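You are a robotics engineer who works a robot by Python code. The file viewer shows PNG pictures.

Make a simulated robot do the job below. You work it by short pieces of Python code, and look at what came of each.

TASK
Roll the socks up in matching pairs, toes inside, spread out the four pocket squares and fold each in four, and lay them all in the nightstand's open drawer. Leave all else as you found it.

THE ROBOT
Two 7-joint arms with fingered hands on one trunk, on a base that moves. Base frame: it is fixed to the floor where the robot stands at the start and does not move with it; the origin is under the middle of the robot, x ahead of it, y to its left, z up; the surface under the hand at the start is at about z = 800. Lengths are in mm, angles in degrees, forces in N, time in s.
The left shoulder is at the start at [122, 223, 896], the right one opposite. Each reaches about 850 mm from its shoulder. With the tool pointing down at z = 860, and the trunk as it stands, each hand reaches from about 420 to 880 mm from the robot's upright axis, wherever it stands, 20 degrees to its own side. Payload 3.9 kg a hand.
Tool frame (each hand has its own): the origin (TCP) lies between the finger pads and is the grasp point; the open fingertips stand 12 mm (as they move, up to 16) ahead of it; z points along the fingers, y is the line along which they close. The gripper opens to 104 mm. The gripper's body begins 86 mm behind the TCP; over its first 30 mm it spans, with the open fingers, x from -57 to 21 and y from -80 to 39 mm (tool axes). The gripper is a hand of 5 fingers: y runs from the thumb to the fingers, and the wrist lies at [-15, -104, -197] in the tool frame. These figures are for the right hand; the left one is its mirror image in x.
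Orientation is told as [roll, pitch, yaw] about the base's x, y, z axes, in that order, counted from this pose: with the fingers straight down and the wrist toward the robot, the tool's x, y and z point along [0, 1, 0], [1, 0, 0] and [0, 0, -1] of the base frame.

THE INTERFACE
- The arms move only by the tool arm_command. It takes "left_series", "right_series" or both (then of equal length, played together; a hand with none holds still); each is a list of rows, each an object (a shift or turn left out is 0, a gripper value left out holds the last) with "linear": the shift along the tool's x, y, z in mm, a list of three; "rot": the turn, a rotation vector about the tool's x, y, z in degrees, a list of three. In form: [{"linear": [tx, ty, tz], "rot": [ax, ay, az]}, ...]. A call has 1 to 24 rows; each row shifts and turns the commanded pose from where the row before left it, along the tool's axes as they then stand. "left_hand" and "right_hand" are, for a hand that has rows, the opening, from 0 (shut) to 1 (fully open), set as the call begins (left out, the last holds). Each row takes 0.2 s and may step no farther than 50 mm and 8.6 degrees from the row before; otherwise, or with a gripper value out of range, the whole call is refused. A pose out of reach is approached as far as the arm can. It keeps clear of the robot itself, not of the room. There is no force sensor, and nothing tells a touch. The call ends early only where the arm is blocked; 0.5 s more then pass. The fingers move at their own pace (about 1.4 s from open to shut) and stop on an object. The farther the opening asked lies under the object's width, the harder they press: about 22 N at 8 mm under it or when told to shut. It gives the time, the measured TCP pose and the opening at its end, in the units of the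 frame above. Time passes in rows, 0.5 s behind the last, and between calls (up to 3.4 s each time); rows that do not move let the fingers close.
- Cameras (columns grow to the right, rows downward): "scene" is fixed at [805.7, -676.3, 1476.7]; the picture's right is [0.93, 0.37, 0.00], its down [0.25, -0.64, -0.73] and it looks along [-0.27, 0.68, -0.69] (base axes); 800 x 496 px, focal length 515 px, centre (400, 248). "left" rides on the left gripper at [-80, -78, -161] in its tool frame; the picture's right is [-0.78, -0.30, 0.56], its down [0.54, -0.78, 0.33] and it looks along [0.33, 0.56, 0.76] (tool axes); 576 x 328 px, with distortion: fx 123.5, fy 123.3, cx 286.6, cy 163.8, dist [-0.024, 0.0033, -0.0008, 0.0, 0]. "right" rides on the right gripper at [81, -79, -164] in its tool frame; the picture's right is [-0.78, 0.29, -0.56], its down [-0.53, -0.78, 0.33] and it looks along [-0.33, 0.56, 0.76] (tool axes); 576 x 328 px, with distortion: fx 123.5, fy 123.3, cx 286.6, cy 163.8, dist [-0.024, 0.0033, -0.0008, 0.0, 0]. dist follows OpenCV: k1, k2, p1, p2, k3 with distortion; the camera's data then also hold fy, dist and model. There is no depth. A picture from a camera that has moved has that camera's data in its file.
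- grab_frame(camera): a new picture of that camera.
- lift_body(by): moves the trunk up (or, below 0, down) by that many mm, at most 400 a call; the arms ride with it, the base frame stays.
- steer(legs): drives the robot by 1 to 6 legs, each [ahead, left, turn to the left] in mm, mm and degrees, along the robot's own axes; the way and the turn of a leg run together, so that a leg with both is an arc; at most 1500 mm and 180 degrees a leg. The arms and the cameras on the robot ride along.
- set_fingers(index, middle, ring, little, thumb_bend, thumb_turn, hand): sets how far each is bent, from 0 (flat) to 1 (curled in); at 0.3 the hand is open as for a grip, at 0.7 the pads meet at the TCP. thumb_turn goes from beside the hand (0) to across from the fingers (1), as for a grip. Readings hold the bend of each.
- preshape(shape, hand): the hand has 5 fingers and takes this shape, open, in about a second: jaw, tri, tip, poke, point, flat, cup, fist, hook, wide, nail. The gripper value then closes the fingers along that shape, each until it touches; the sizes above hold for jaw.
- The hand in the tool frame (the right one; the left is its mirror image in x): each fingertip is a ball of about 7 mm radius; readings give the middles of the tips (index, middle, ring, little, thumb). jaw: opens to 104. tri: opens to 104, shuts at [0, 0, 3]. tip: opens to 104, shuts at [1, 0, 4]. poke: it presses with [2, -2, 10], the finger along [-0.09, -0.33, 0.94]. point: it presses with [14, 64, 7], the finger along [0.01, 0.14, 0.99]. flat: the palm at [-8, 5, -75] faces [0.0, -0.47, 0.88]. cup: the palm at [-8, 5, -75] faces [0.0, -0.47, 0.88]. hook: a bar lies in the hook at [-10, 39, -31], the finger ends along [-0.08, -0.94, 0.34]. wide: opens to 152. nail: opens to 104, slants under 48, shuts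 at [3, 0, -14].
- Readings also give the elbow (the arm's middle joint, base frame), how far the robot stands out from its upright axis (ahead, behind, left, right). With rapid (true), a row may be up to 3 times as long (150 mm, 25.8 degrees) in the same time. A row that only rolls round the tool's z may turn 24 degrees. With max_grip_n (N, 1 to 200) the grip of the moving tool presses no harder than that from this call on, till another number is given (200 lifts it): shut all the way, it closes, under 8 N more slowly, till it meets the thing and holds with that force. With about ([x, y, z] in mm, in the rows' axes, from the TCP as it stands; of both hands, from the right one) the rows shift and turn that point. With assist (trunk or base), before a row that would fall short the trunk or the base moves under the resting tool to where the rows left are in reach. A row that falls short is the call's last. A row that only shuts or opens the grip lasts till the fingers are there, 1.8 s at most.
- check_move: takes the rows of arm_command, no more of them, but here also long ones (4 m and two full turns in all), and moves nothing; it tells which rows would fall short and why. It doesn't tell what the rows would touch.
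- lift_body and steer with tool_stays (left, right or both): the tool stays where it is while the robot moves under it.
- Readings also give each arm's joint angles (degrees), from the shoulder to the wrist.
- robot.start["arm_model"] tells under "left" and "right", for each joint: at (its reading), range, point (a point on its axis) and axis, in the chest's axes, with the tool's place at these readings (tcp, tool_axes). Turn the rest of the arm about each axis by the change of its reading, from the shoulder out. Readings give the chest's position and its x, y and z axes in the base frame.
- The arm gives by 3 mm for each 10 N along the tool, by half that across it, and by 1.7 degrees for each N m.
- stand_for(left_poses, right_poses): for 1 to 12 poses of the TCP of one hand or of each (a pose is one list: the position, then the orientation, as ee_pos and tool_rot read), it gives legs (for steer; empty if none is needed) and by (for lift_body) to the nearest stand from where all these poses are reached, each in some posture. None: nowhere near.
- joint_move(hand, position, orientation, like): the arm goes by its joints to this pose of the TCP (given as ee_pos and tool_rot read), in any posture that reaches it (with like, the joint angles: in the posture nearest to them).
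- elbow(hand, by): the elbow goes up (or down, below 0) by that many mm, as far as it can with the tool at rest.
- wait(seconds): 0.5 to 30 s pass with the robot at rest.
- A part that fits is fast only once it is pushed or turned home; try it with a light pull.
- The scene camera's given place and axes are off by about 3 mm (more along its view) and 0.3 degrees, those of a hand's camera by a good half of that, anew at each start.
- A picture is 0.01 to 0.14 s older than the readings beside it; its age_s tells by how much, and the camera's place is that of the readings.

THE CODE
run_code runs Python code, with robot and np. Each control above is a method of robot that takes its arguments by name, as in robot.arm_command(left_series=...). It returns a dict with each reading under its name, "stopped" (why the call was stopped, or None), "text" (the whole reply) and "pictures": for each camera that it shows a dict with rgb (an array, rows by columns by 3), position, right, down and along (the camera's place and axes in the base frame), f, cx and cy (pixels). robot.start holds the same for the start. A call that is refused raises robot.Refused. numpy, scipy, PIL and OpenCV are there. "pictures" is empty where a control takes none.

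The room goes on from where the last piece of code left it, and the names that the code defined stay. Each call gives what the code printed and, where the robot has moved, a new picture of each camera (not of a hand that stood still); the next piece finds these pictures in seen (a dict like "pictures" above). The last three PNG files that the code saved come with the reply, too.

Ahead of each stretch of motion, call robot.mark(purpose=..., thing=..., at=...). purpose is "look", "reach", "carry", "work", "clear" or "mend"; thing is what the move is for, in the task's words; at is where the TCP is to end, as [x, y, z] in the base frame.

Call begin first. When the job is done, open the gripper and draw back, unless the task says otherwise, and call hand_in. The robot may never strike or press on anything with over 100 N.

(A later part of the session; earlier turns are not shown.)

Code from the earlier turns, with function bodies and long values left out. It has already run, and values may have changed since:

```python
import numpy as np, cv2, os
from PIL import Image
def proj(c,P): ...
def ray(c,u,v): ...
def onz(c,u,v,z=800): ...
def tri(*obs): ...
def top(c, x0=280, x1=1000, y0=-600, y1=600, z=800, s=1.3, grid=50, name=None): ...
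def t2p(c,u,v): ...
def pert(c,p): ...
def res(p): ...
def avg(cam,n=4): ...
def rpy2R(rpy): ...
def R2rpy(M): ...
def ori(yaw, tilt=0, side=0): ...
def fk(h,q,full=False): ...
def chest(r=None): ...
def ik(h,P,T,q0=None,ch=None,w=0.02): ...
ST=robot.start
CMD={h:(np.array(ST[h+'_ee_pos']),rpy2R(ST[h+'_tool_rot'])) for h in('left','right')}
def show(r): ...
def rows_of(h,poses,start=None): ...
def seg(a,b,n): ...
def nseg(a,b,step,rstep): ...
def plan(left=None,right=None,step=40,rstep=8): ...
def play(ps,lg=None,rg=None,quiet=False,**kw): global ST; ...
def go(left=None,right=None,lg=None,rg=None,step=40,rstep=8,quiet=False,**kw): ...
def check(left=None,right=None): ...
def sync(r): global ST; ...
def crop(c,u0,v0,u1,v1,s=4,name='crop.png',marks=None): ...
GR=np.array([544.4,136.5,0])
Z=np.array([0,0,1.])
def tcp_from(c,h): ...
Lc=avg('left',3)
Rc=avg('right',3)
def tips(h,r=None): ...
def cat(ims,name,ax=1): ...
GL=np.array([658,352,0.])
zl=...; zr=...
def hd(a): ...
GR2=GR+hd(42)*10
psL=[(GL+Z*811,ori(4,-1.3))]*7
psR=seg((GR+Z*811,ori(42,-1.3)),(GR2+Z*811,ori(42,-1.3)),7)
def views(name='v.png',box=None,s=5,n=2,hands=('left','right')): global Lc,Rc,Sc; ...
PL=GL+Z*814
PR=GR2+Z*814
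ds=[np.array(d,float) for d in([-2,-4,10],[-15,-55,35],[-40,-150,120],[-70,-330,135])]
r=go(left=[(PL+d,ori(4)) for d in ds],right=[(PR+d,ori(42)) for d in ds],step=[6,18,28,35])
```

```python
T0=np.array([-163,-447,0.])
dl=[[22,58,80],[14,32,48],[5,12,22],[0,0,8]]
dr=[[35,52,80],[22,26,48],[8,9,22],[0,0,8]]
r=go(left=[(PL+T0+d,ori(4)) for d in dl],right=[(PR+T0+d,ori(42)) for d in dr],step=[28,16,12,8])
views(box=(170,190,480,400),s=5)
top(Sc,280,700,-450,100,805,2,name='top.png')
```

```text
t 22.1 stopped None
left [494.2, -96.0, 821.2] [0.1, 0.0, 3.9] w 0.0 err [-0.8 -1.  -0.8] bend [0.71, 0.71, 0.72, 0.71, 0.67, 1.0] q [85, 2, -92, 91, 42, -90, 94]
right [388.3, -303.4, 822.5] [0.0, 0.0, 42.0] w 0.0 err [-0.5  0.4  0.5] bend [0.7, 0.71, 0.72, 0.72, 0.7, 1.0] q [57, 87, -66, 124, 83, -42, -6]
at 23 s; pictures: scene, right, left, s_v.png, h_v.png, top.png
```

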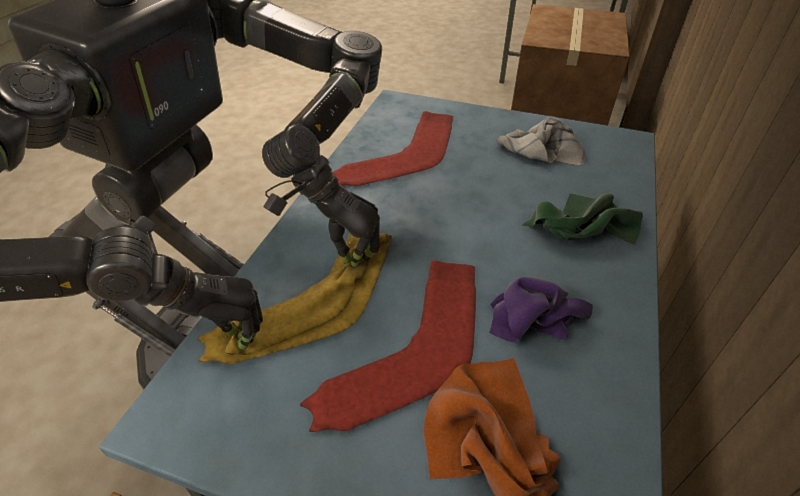

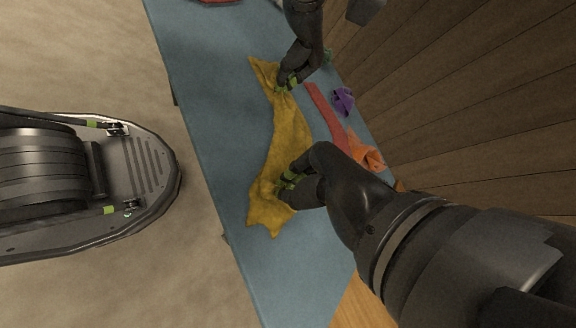

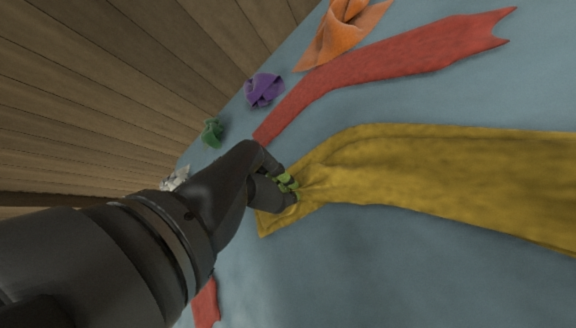

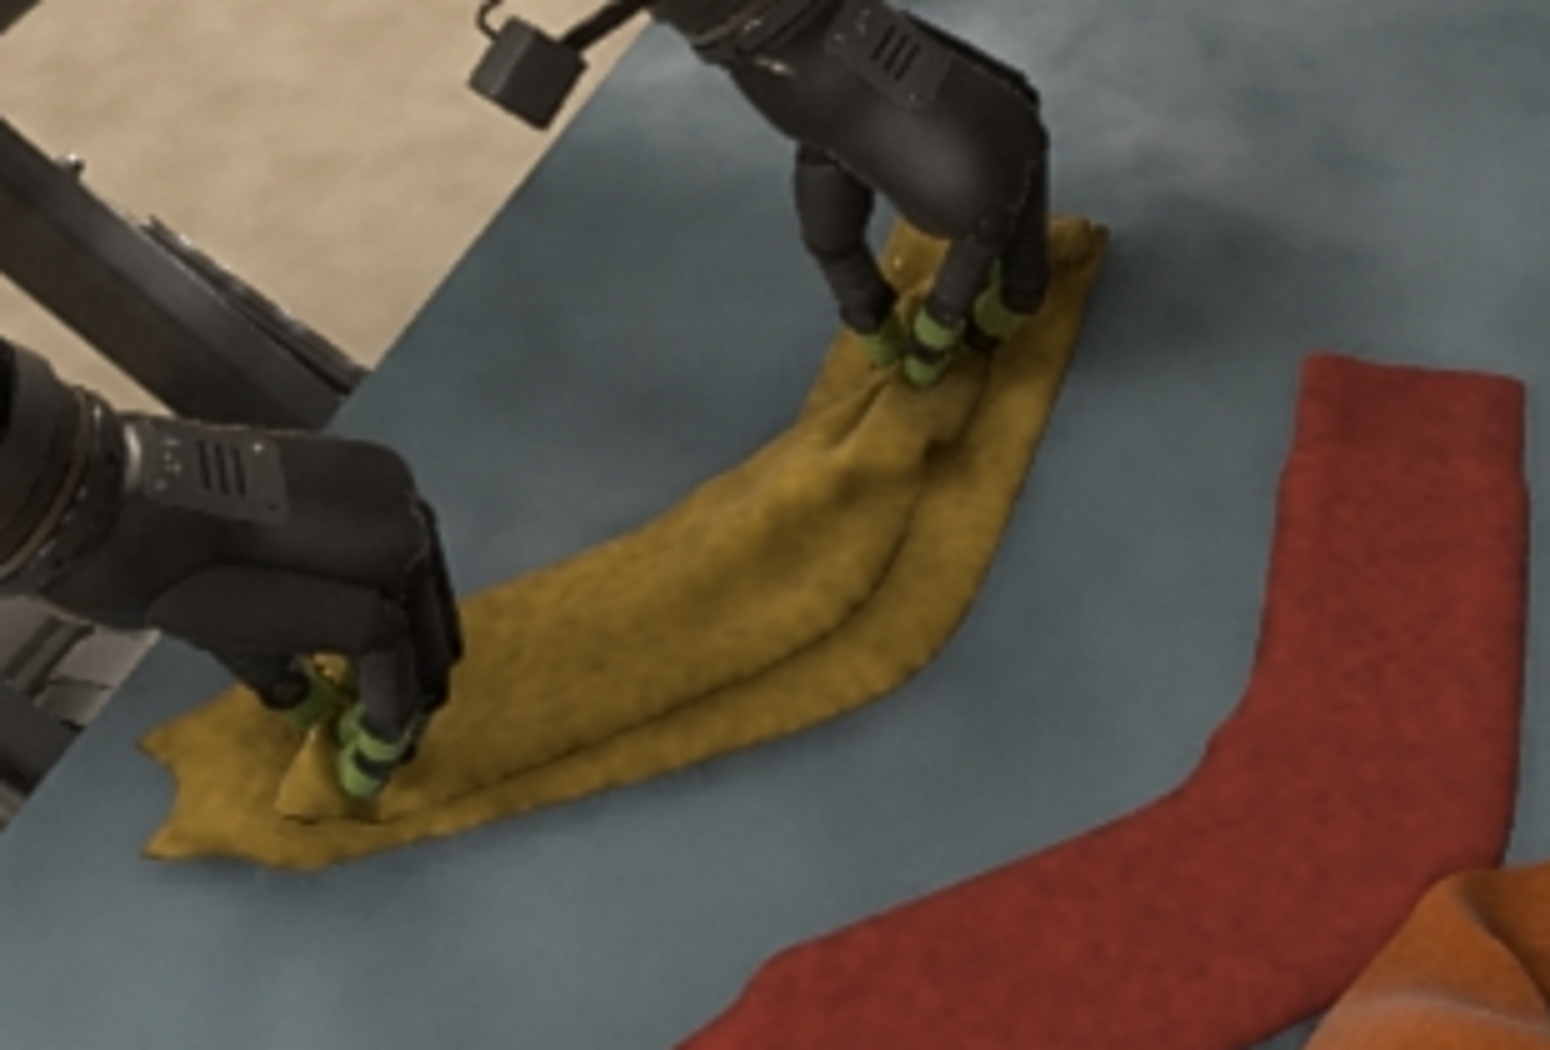

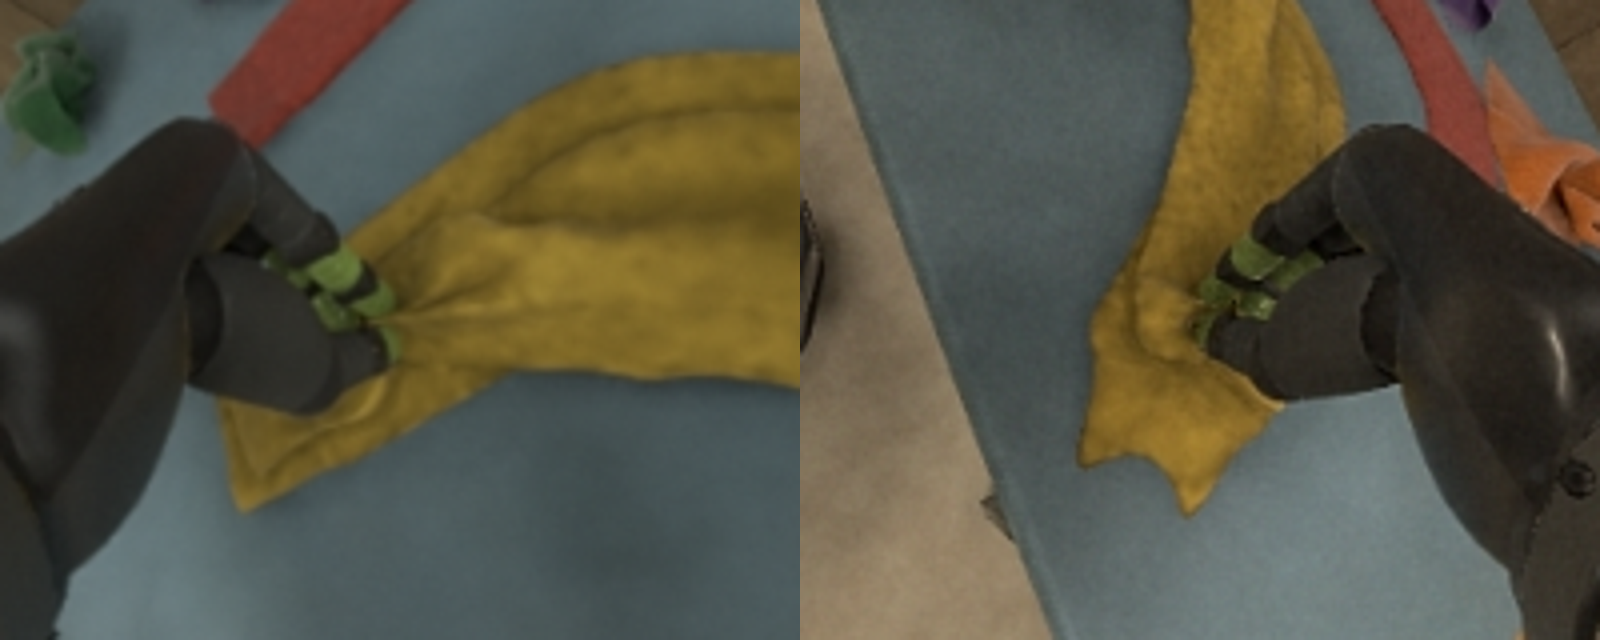

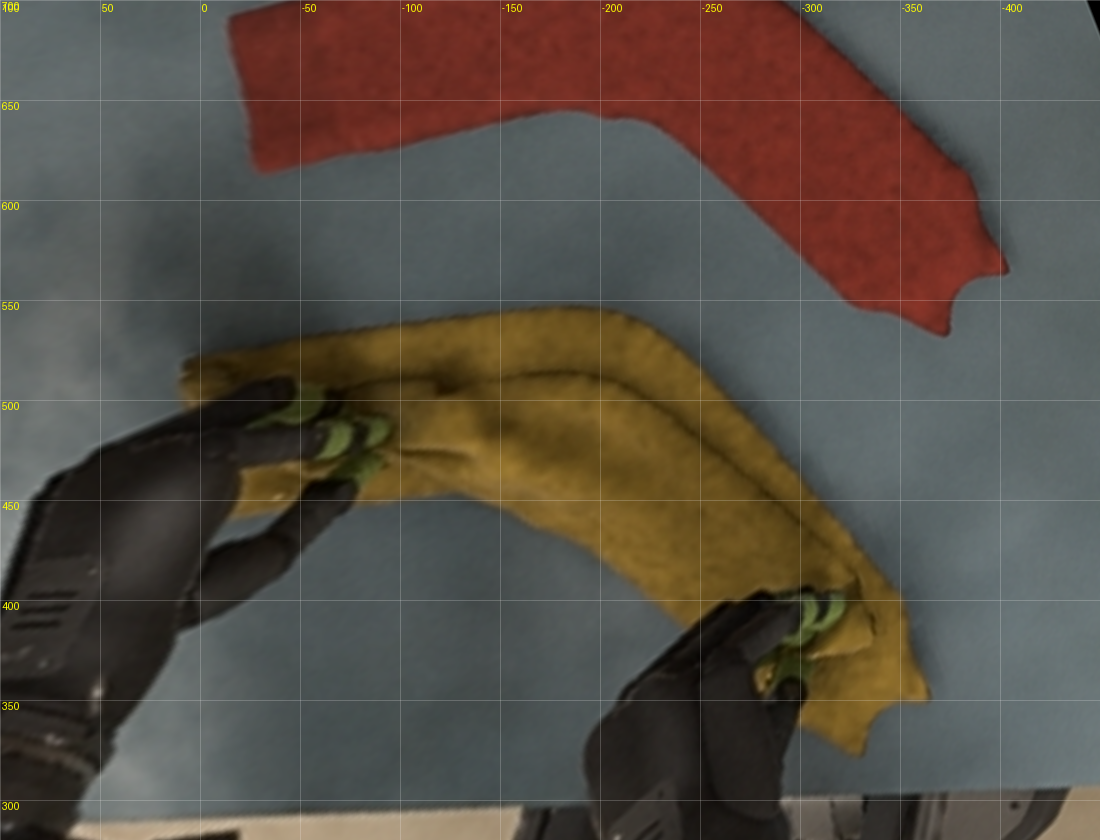

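```python
TL=GL+T0;TR=GR2+T0
r=go(left=[(TL+[2,0,821],ori(4,-1.3)),(TL+[2,0,815],ori(4,-1.3))],right=[(TR+hd(42)*15+Z*824,ori(42,-1.3)),(TR+hd(42)*17+Z*815,ori(42,-1.3))],step=[6,4])
r=play(dict(left=[CMD['left']]*4,right=seg(CMD['right'],(TR+hd(42)*-8+Z*815,ori(42,-1.3)),4)),lg=0.42,rg=0.42)
print(r['left_fingertips'],r['right_fingertips'])
views(box=(170,190,480,400),s=5)
```

```text
t 28.1 stopped None
left [496.1, -95.8, 816.3] [0.0, -1.3, 3.9] w 0.0 err [-0.9 -0.8  1.3] bend [0.71, 0.71, 0.72, 0.71, 0.68, 1.0] q [85, 2, -93, 91, 40, -89, 94]
right [400.5, -292.0, 816.7] [-0.2, -1.3, 42.0] w 0.0 err [-1.   0.4  1.7] bend [0.7, 0.71, 0.72, 0.72, 0.7, 1.0] q [57, 84, -66, 123, 80, -41, -4]
t 29.5 stopped None
left [495.9, -95.8, 814.6] [0.0, -1.2, 3.9] w 49.5 err [-1.1 -0.8 -0.4] bend [0.51, 0.49, 0.53, 0.53, 0.51, 1.0] q [84, 2, -93, 91, 40, -89, 95]
right [382.6, -308.8, 814.6] [-0.2, -1.3, 42.0] w 49.5 err [-0.3  0.4 -0.4] bend [0.51, 0.5, 0.53, 0.54, 0.53, 1.0] q [55, 89, -67, 124, 84, -38, -8]
[[-6.0, 31.8, 3.3], [11.2, 33.7, 3.1], [26.4, 29.0, 0.5], [43.0, 30.6, -11.7], [-0.6, -28.9, 1.2]] [[6.2, 32.9, 3.4], [-10.1, 33.7, 2.6], [-27.0, 28.8, 0.4], [-42.8, 31.2, -11.9], [-0.1, -30.0, 3.3]]
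at 30 s; pictures: scene, right, left, s_v.png, h_v.png
```

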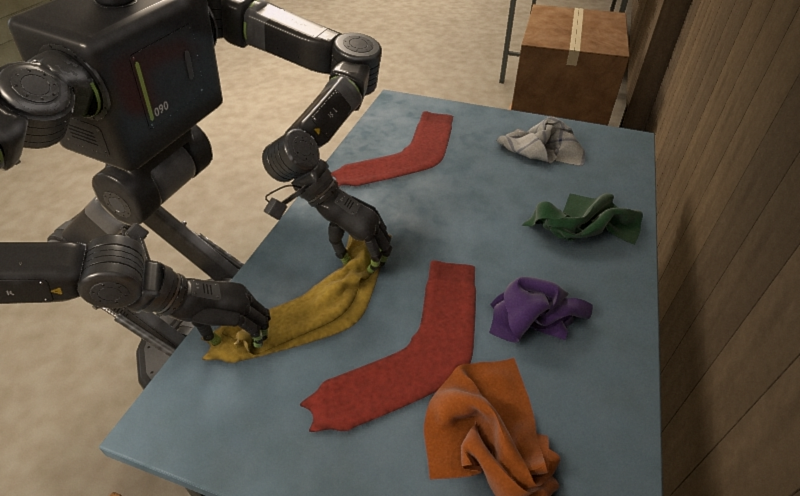

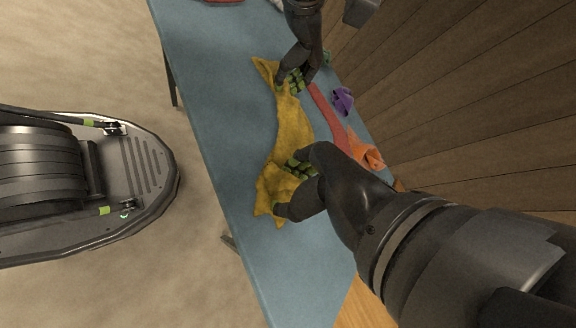

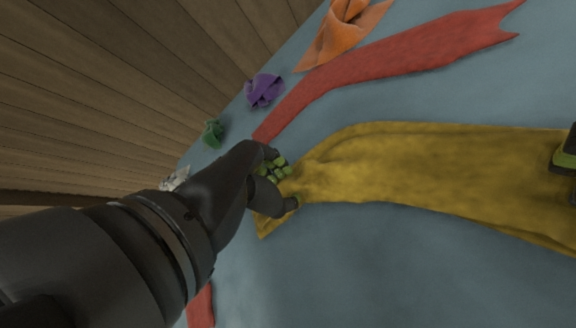

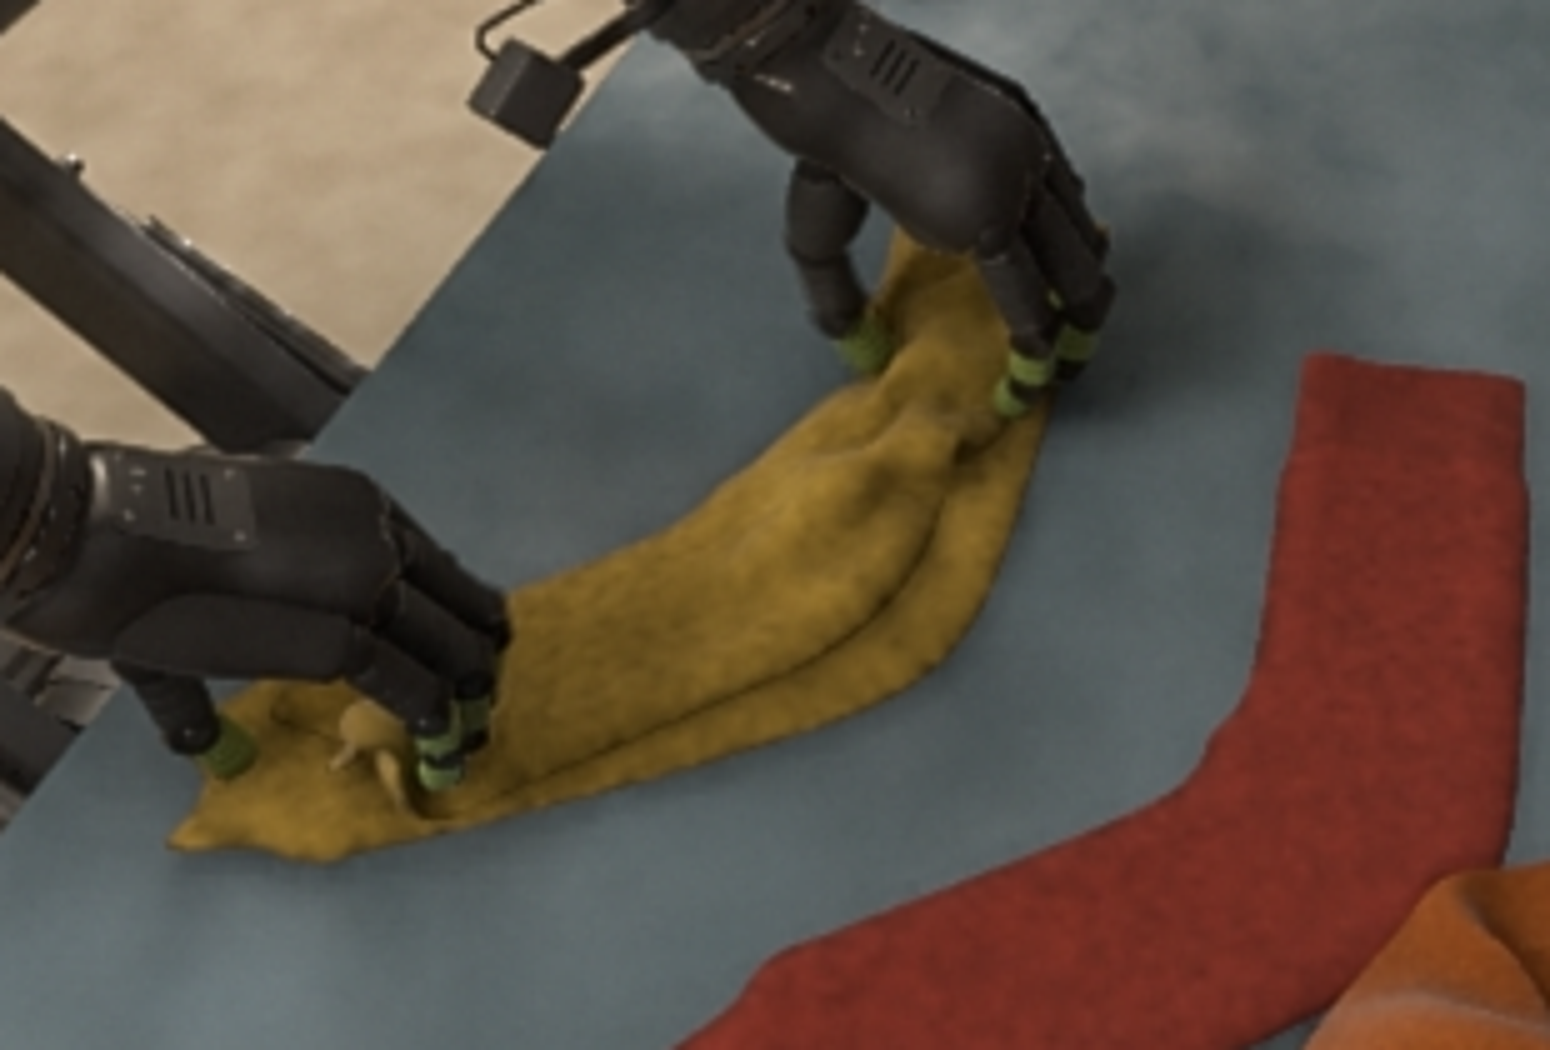

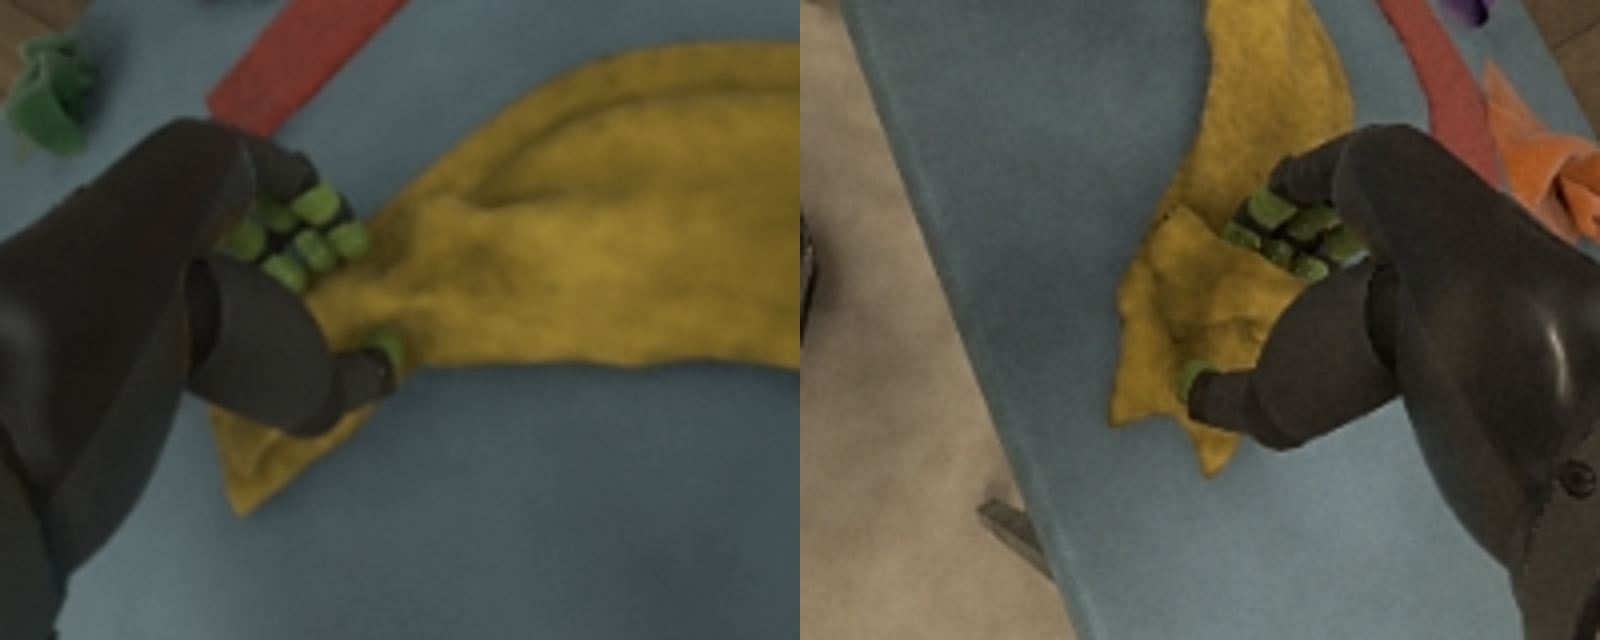

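```python
Sc=avg('scene',6);Rc=avg('right',6)
cat([crop(Sc,195,300,295,380,9,None),crop(Rc,235,150,335,240,8,None)],'a.png')
```

```text
at 30 s; pictures: a.png
```

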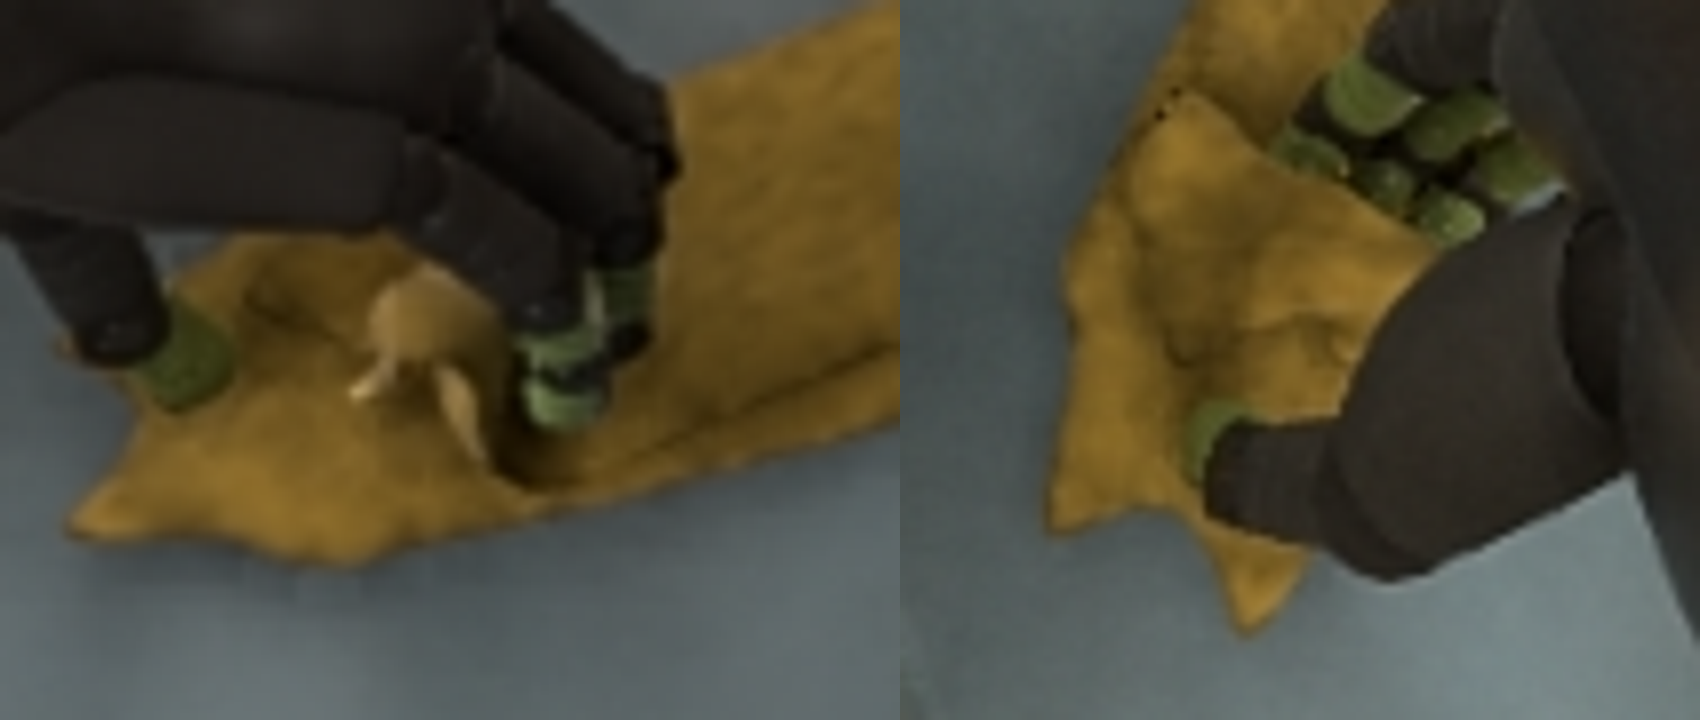

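```python
robot.mark(purpose='clear',thing='yellow socks',at=[490,20,890])
r=go(left=[([496,-92,850],ori(0)),([490,20,890],ori(-45))],step=[18,30])
robot.mark(purpose='work',thing='yellow socks',at=[402,-291,813])
A=CMD['right'][0].copy();A[2]=811.8
r=go(right=[(A,ori(42,-3.5))],step=3)
r=play(dict(right=seg(CMD['right'],(A+hd(42)*26+Z*0.5,ori(42,-3.5)),6)),rg=0,max_grip_n=7)
print(r['right_fingertips'])
def look3(P,name='a.png',rad=90,px=560,n=3,cams=('scene','right','left')):
    # crops of each camera round the 3D point P
    global CC
    CC={};ims=[]
    for k in cams:
        c=avg(k,n);CC[k]=c;ims.append(persp(c,P,rad,px))
    cat(ims,name)
VIEW={}
def persp(c,P,rad=90,px=560):
    o=np.asarray(c['position'],float);d=np.asarray(P,float)-o;D=np.linalg.norm(d);d/=D
    rt=np.cross(d,[0,0,1.]);
    if np.linalg.norm(rt)<0.15: rt=np.array([0,-1.,0])-d*(-d[1])
    rt/=np.linalg.norm(rt);dn=np.cross(d,rt)
    f=px/2*D/rad
    uu,vv=np.meshgrid(np.arange(px)-px/2,np.arange(px)-px/2)
    Q=o+D*(d+uu[...,None]/f*rt+vv[...,None]/f*dn)
    q=np.nan_to_num(proj(c,Q),nan=-10).astype(np.float32)
    im=cv2.remap(np.ascontiguousarray(c['rgb']),q[...,0],q[...,1],cv2.INTER_CUBIC)
    c['virt']=dict(position=o,right=rt,down=dn,along=d,f=f,cx=px/2,cy=px/2,rgb=im)
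    return Image.fromarray(im)
look3([400,-295,815])
```

```text
t 32.5 stopped None
left [489.3, 20.4, 889.7] [0.1, -0.1, -45.2] w 42.2 err [-0.7  0.4 -0.3] bend [0.53, 0.54, 0.53, 0.53, 0.54, 1.0] q [92, 34, -87, 108, 67, -59, 34]
right [382.2, -309.0, 815.2] [-0.2, -1.3, 42.0] w 43.6 err [-0.7  0.2  0.2] bend [0.53, 0.53, 0.53, 0.54, 0.53, 1.0] q [55, 89, -67, 124, 84, -38, -8]
t 33.3 stopped None
left [488.8, 20.3, 889.7] [0.1, 0.0, -45.1] w 42.2 err [-1.2  0.3 -0.3] bend [0.53, 0.54, 0.53, 0.53, 0.54, 1.0] q [92, 34, -87, 108, 67, -60, 34]
right [382.2, -309.2, 814.7] [-0.4, -3.5, 42.0] w 44.2 err [-0.7 -0.   2.9] bend [0.53, 0.53, 0.53, 0.54, 0.53, 1.0] q [54, 90, -68, 124, 85, -34, -10]
t 35.1 stopped None
left [489.2, 20.2, 889.4] [0.0, 0.0, -45.1] w 42.2 err [-0.8  0.2 -0.6] bend [0.53, 0.54, 0.53, 0.53, 0.54, 1.0] q [92, 34, -87, 108, 67, -60, 34]
right [401.7, -291.8, 814.9] [-0.4, -3.7, 42.0] w 1.7 err [-0.5 -0.   2.6] bend [0.7, 0.7, 0.7, 0.71, 0.67, 1.0] q [55, 85, -66, 123, 81, -37, -5]
[[5.8, 4.5, 4.2], [-11.2, 5.1, 3.9], [-28.4, 5.0, 1.6], [-42.8, 4.9, -12.2], [0.2, -15.1, 4.2]]
at 35 s; pictures: scene, right, left, a.png
```

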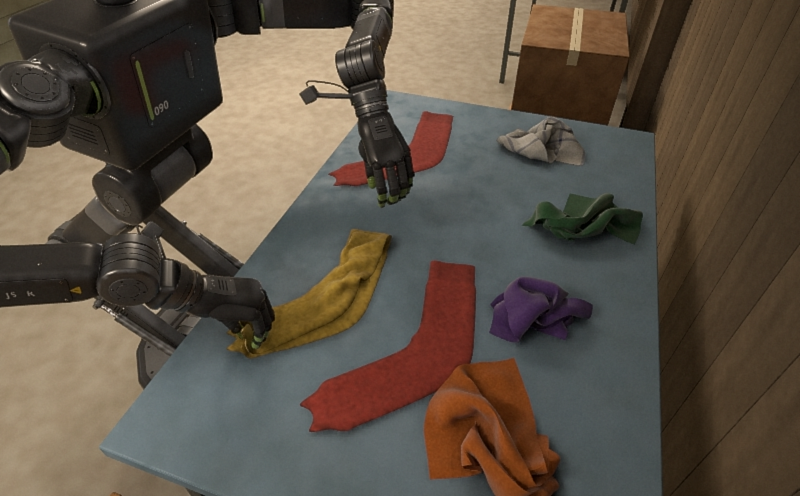

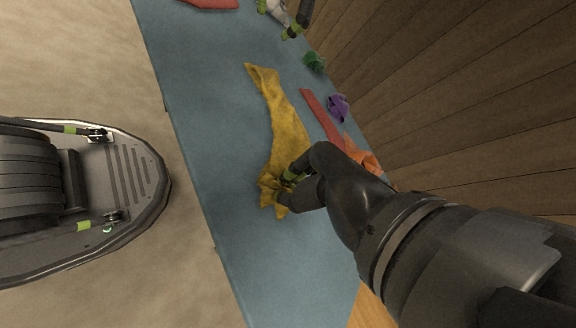

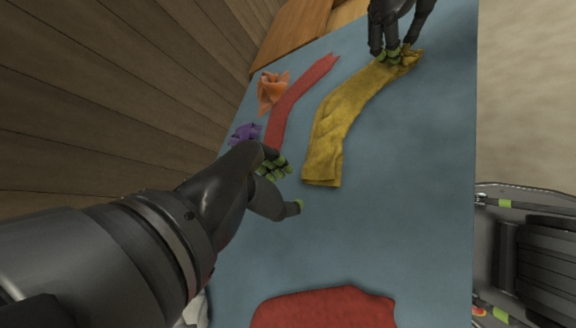

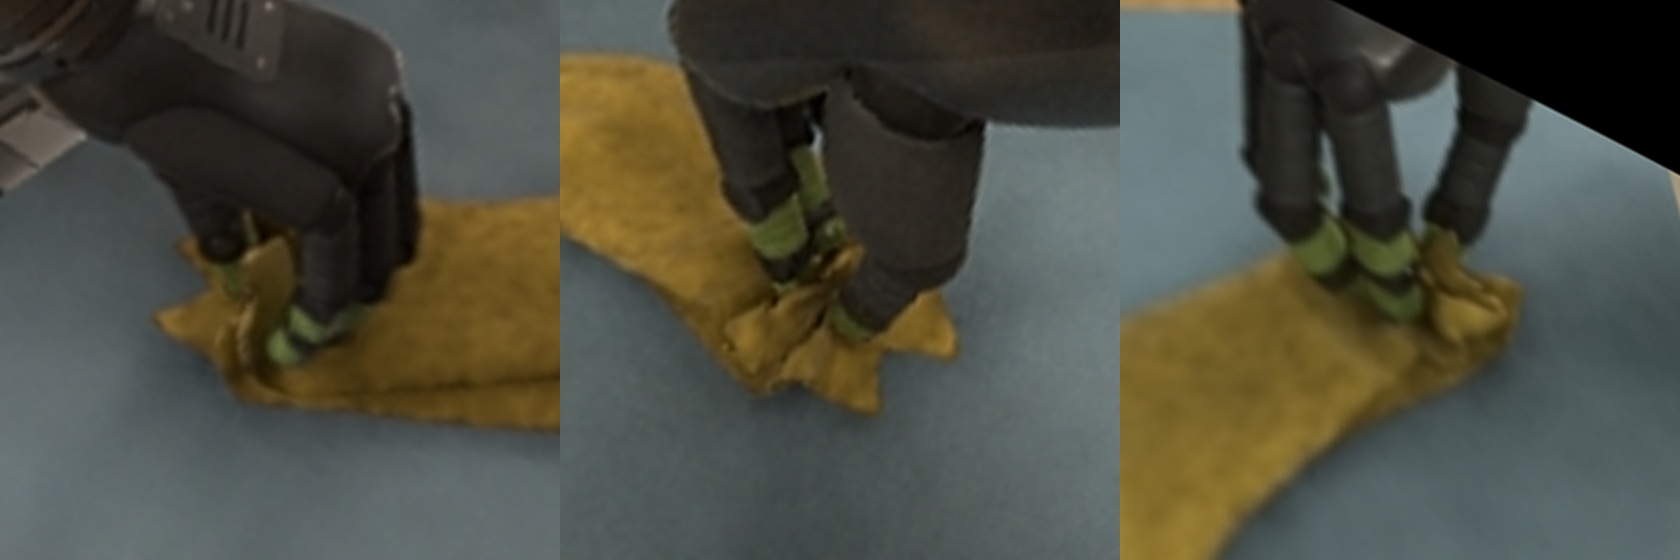

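```python
B=CMD['right'][0].copy();B[2]=0
w=[(B+hd(42)*3+Z*824,ori(42,15)),(B+hd(42)*14+Z*832,ori(42,40)),(B+hd(42)*34+Z*834,ori(42,62))]
check(right=w)
r=go(right=w,step=10,rstep=7)
look3(B+hd(42)*30+Z*820)
```

```text
every row is in reach
right fingertips at the last pose, as now bent (base frame): [[421.0, -265.0, 829.0], [432.0, -279.0, 829.0], [445.0, -290.0, 834.0], [464.0, -293.0, 838.0], [419.0, -276.0, 846.0]]
t 38.3 stopped None
left [489.0, 20.5, 889.6] [0.0, 0.0, -45.1] w 42.2 err [-1.   0.5 -0.4] bend [0.53, 0.54, 0.53, 0.53, 0.54, 1.0] q [92, 34, -87, 108, 67, -60, 34]
right [427.0, -268.7, 833.8] [-0.5, 62.1, 41.5] w 0.0 err [-0.5  0.3 -0.2] bend [0.7, 0.71, 0.72, 0.72, 0.69, 1.0] q [87, 37, -91, 84, 86, -108, 6]
at 38 s; pictures: scene, right, a.png
```

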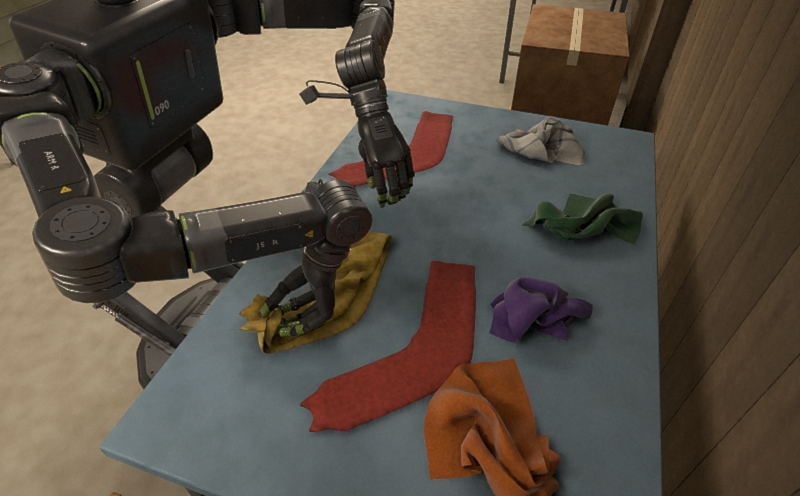

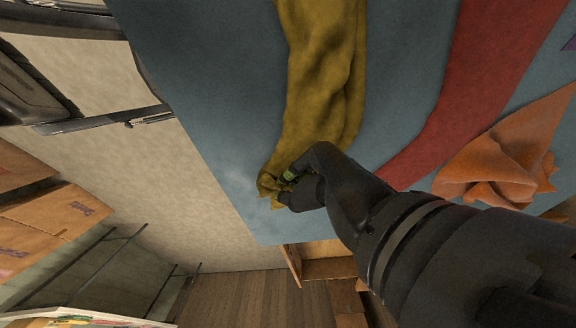

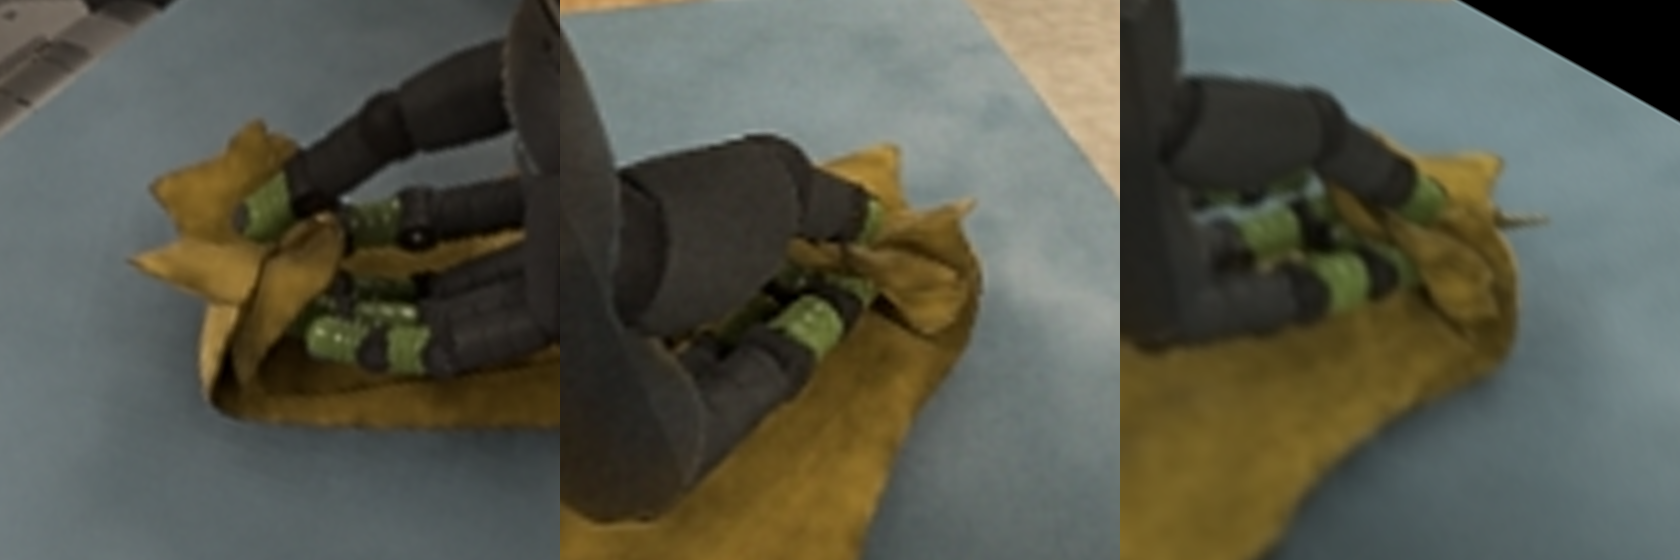

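```python
w=[(B+hd(42)*54+Z*829,ori(42,52))]
r=go(right=w,step=8,rstep=5,quiet=True)
w=[(B+hd(42)*58+Z*835,ori(42,52)),(B+hd(42)*80+Z*838,ori(42,50)),(B+hd(42)*92+Z*862,ori(42,40))]
r=go(right=w,step=[3,8,12],rg=0.2)
look3(B+hd(42)*50+Z*815)
```

```text
t 41.6 stopped None
left [489.3, 20.7, 889.5] [0.0, 0.0, -45.1] w 42.2 err [-0.7  0.7 -0.5] bend [0.53, 0.54, 0.53, 0.53, 0.54, 1.0] q [92, 34, -87, 108, 67, -60, 34]
right [469.7, -229.9, 862.9] [-0.1, 39.9, 41.9] w 20.1 err [-0.9  0.3  0.9] bend [0.62, 0.62, 0.62, 0.62, 0.62, 1.0] q [91, 41, -86, 90, 87, -93, 7]
at 42 s; pictures: scene, right, a.png
```

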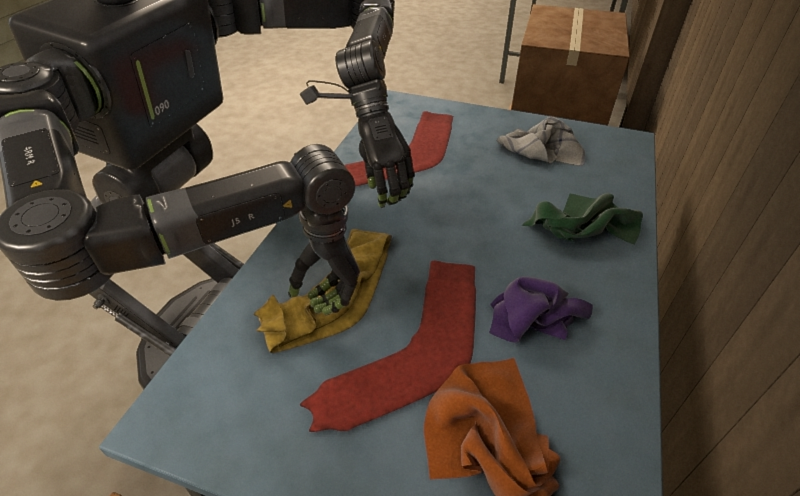

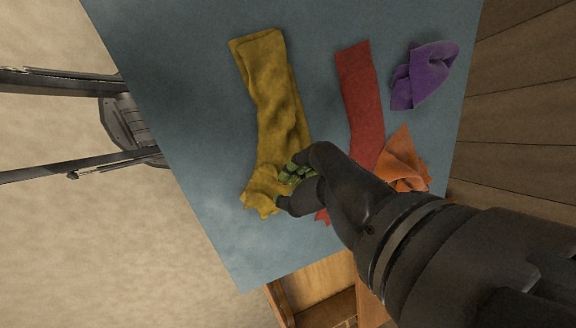

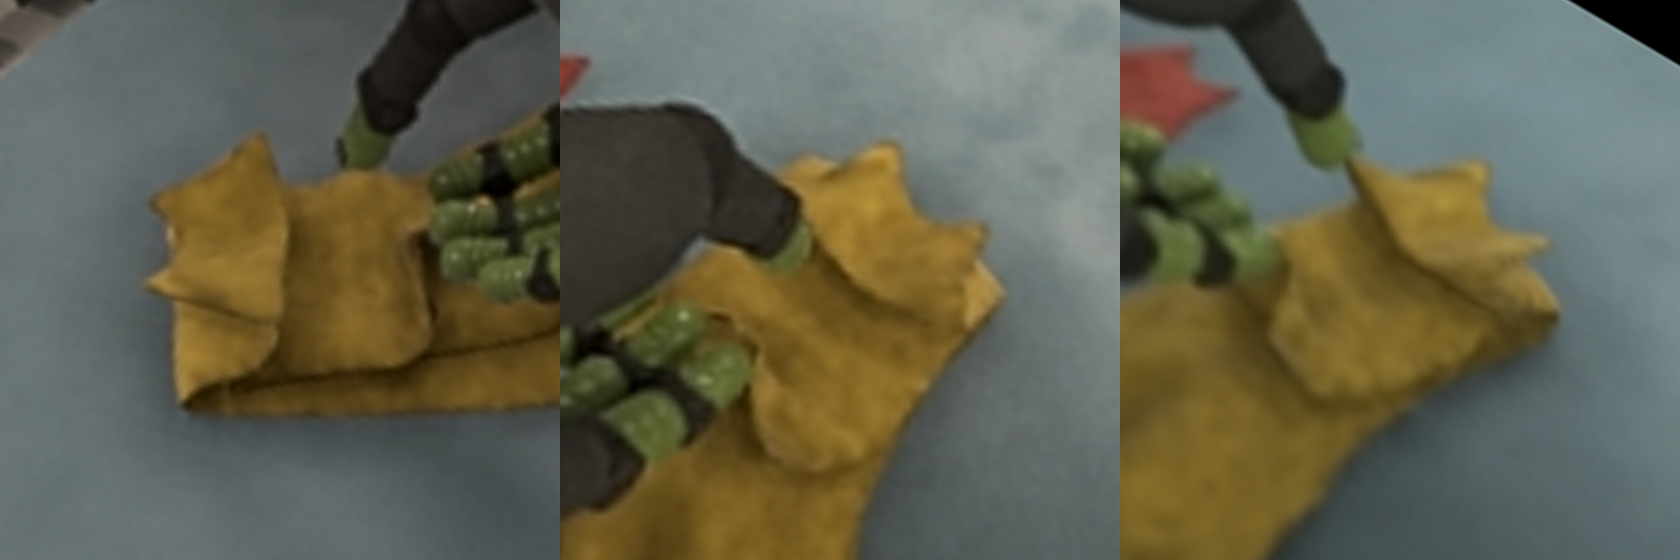

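```python
def vt(*obs):
    # obs: (cam, u, v) in the look3 strip's pixel coordinates
    ks=list(CC);o=[]
    for k,u,v in obs:
        c=CC[k]['virt'];o.append((c,u-ks.index(k)*2*c['cx'],v))
    return tri(*o) if len(o)>1 else o[0]
def vz(k,u,v,z):
    return onz(*vt((k,u,v)),z).round(1)
for n,ob in dict(tipL=[('scene',152,203),('right',985,228),('left',1548,240)],tipR=[('scene',148,285),('right',890,145),('left',1485,163)],
   top=[('scene',260,133),('right',810,200),('left',1350,160)]).items(): print(n,vt(*ob))
print(vz('scene',185,405,804),vz('right',1000,295,806),vz('left',1560,315,806))
cat([top(CC[k],300,580,-380,40,807,2) for k in('scene','right')],'top.png')
```

```text
tipL (array([ 393.8, -268.6,  828.5]), [1.0, 2.2, 2.0])
tipR (array([ 420. , -298.6,  834.3]), [0.6, 1.9, 2.0])
top (array([ 442.9, -251.5,  871.7]), [14.7, 4.6, 10.9])
[ 444.7 -309.7  804. ] [ 386.6 -253.6  806. ] [ 387.6 -262.7  806. ]
at 42 s; pictures: top.png
```

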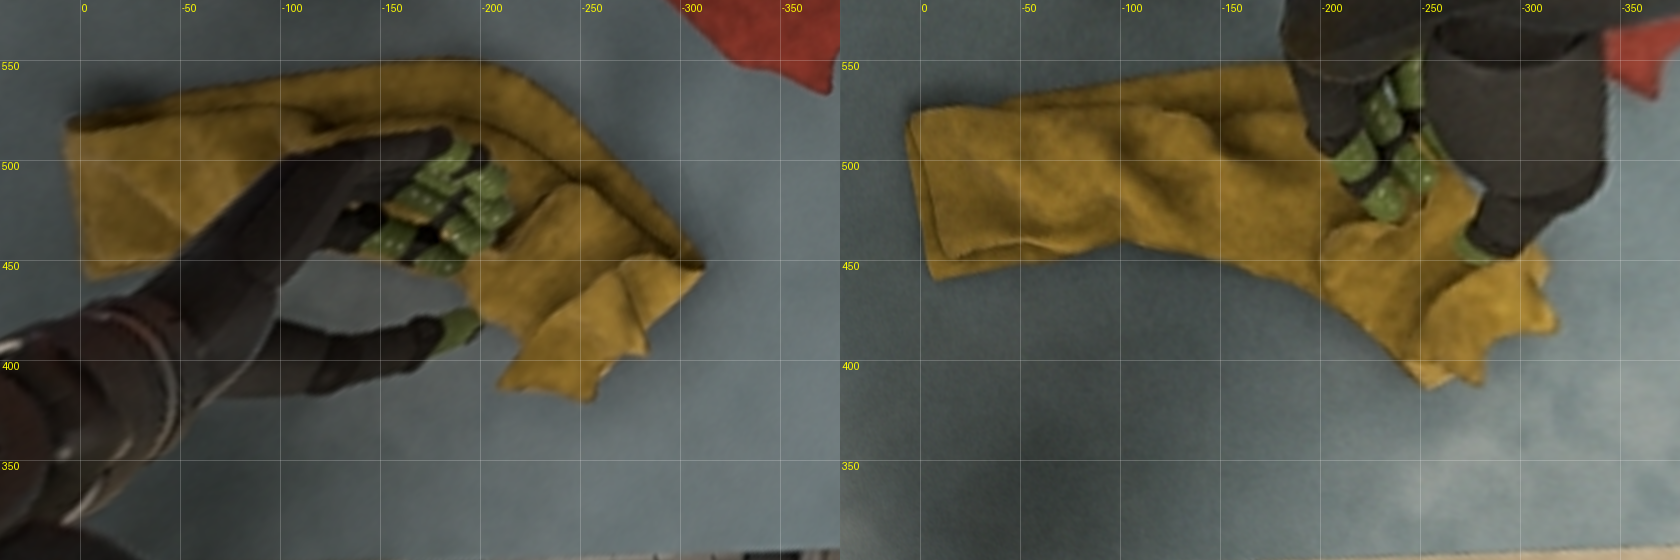

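```python
def poseF(F,yaw,tilt,g,side=0):
    # pose that puts the middle of the finger tips (on the tool's x=0 line) at F
    T=ori(yaw,tilt,side);d=15+104*g
    return (np.asarray(F,float)-T@np.array([0,d/2,4.2]),T)
def lat(a): return hd(a+90)
yw=49;F=np.array([416,-282,0.])+hd(yw)*45+lat(yw)*3
w=[poseF(F+Z*868,yw,5,.42),poseF(F+Z*840,yw,-9.5,.42),poseF(F+Z*815.5,yw,-9.5,.42)]
r=go(right=w,step=[20,14,8],rg=0.42);print(tips('right').round(1))
r=play(dict(right=seg(CMD['right'],poseF(F+Z*815,yw,-10,.29),2)),rg=0.29);print(tips('right').round(1))
look3(F-hd(yw)*20+Z*815)
```

```text
t 44.6 stopped None
left [489.3, 20.0, 889.7] [0.0, 0.0, -45.1] w 42.2 err [-0.7  0.  -0.3] bend [0.53, 0.54, 0.53, 0.53, 0.54, 1.0] q [92, 34, -87, 108, 67, -59, 34]
right [423.0, -268.8, 817.2] [-0.1, -9.4, 49.1] w 42.6 err [-0.8 -0.4  2.4] bend [0.53, 0.53, 0.53, 0.53, 0.54, 1.0] q [68, 81, -80, 118, 93, -31, -21]
[[ 437.3 -243.3  817.9]
 [ 450.4 -253.8  817.2]
 [ 464.1 -264.8  822.6]
 [ 474.9 -273.9  833.9]
 [ 404.4 -289.7  809.7]]
t 45.6 stopped None
left [489.6, 19.9, 889.2] [0.0, 0.1, -45.1] w 42.2 err [-0.4 -0.1 -0.8] bend [0.53, 0.54, 0.53, 0.53, 0.54, 1.0] q [92, 34, -87, 108, 67, -59, 34]
right [427.9, -263.5, 815.3] [-0.2, -9.6, 49.1] w 28.1 err [-0.3 -0.1  0.1] bend [0.63, 0.59, 0.62, 0.62, 0.6, 1.0] q [68, 80, -80, 118, 91, -31, -20]
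[[ 435.3 -246.9  814.6]
 [ 451.6 -253.9  814.7]
 [ 460.7 -268.4  818.8]
 [ 471.1 -277.9  830.2]
 [ 415.3 -274.3  810.5]]
at 46 s; pictures: scene, right, a.png
```

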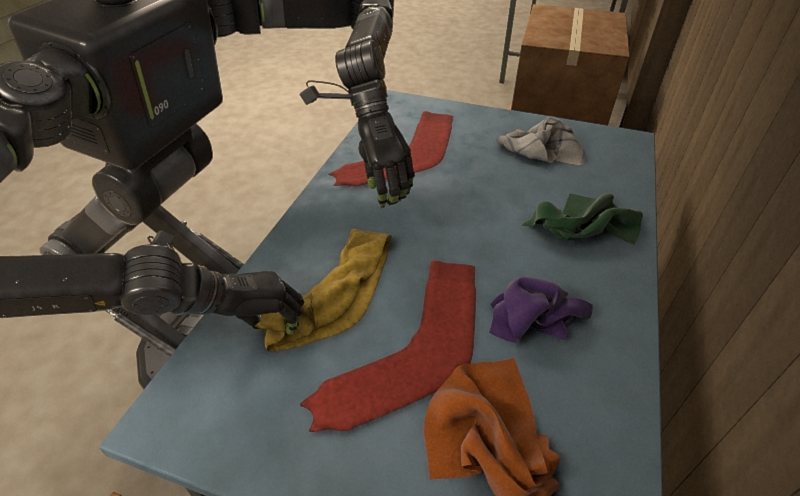

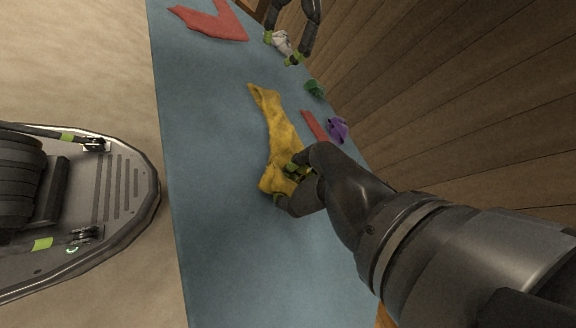

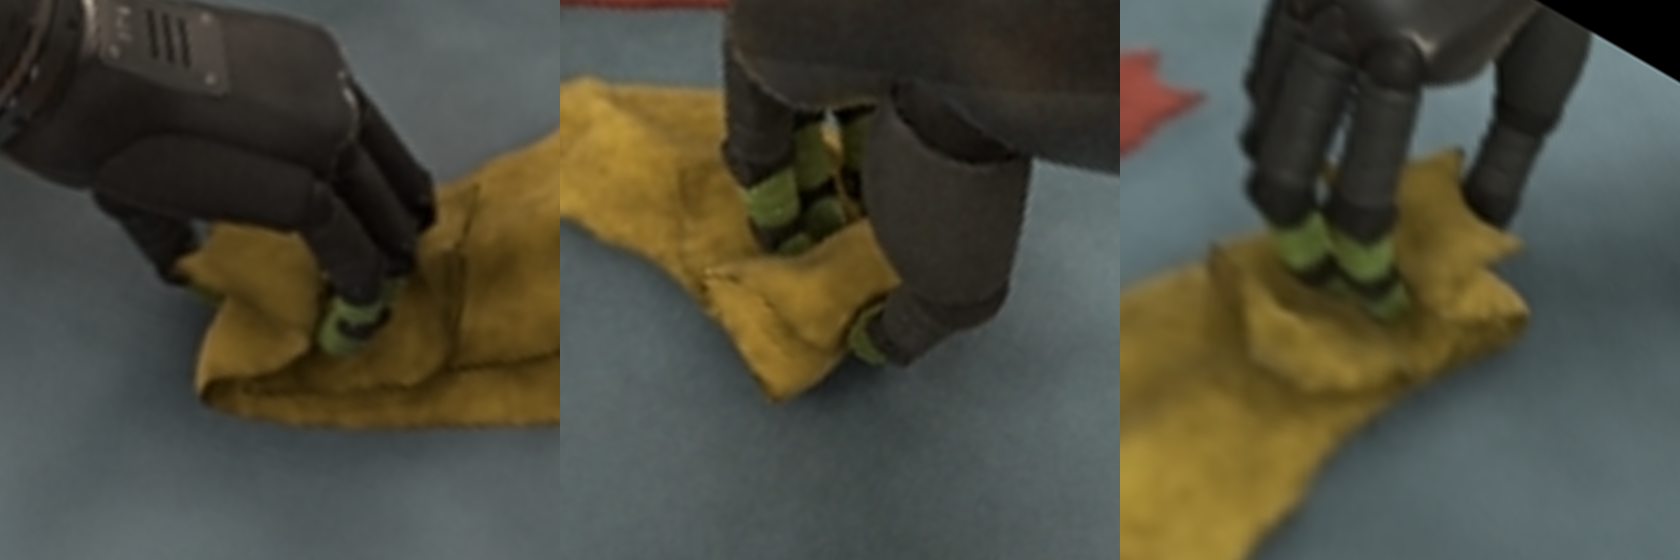

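```python
Fz=F+Z*813
ps=[poseF(Fz,yw,t,g) for t,g in[(-4,.24),(3,.19),(10,.17),(17,.17)]]
r=play(dict(right=ps),rg=0.17,quiet=True);print(tips('right').round(1))
ps=[poseF(Fz+Z*dz,yw,t,g) for t,g,dz in[(24,.12,0),(31,.07,0),(38,.04,1),(45,.03,2)]]
r=play(dict(right=ps),rg=0);print(tips('right').round(1))
look3(F-hd(yw)*10+Z*820)
```

```text
[[ 434.  -246.6  815.3]
 [ 449.8 -254.3  815. ]
 [ 459.8 -268.5  819.4]
 [ 474.5 -274.3  830.8]
 [ 424.9 -266.7  823.5]]
t 49.1 stopped None
left [489.3, 20.7, 889.5] [0.0, 0.0, -45.1] w 42.2 err [-0.7  0.7 -0.5] bend [0.53, 0.54, 0.53, 0.53, 0.54, 1.0] q [92, 34, -87, 108, 67, -60, 34]
right [440.5, -247.9, 825.4] [-0.2, 44.8, 48.8] w 9.2 err [-0.5  0.8  1. ] bend [0.7, 0.7, 0.7, 0.7, 0.66, 1.0] q [88, 43, -90, 95, 84, -93, 3]
[[ 439.1 -241.3  817.7]
 [ 452.8 -251.9  818.1]
 [ 463.4 -263.5  821.7]
 [ 482.  -264.9  828.7]
 [ 435.1 -255.3  830.7]]
at 50 s; pictures: scene, right, a.png
```

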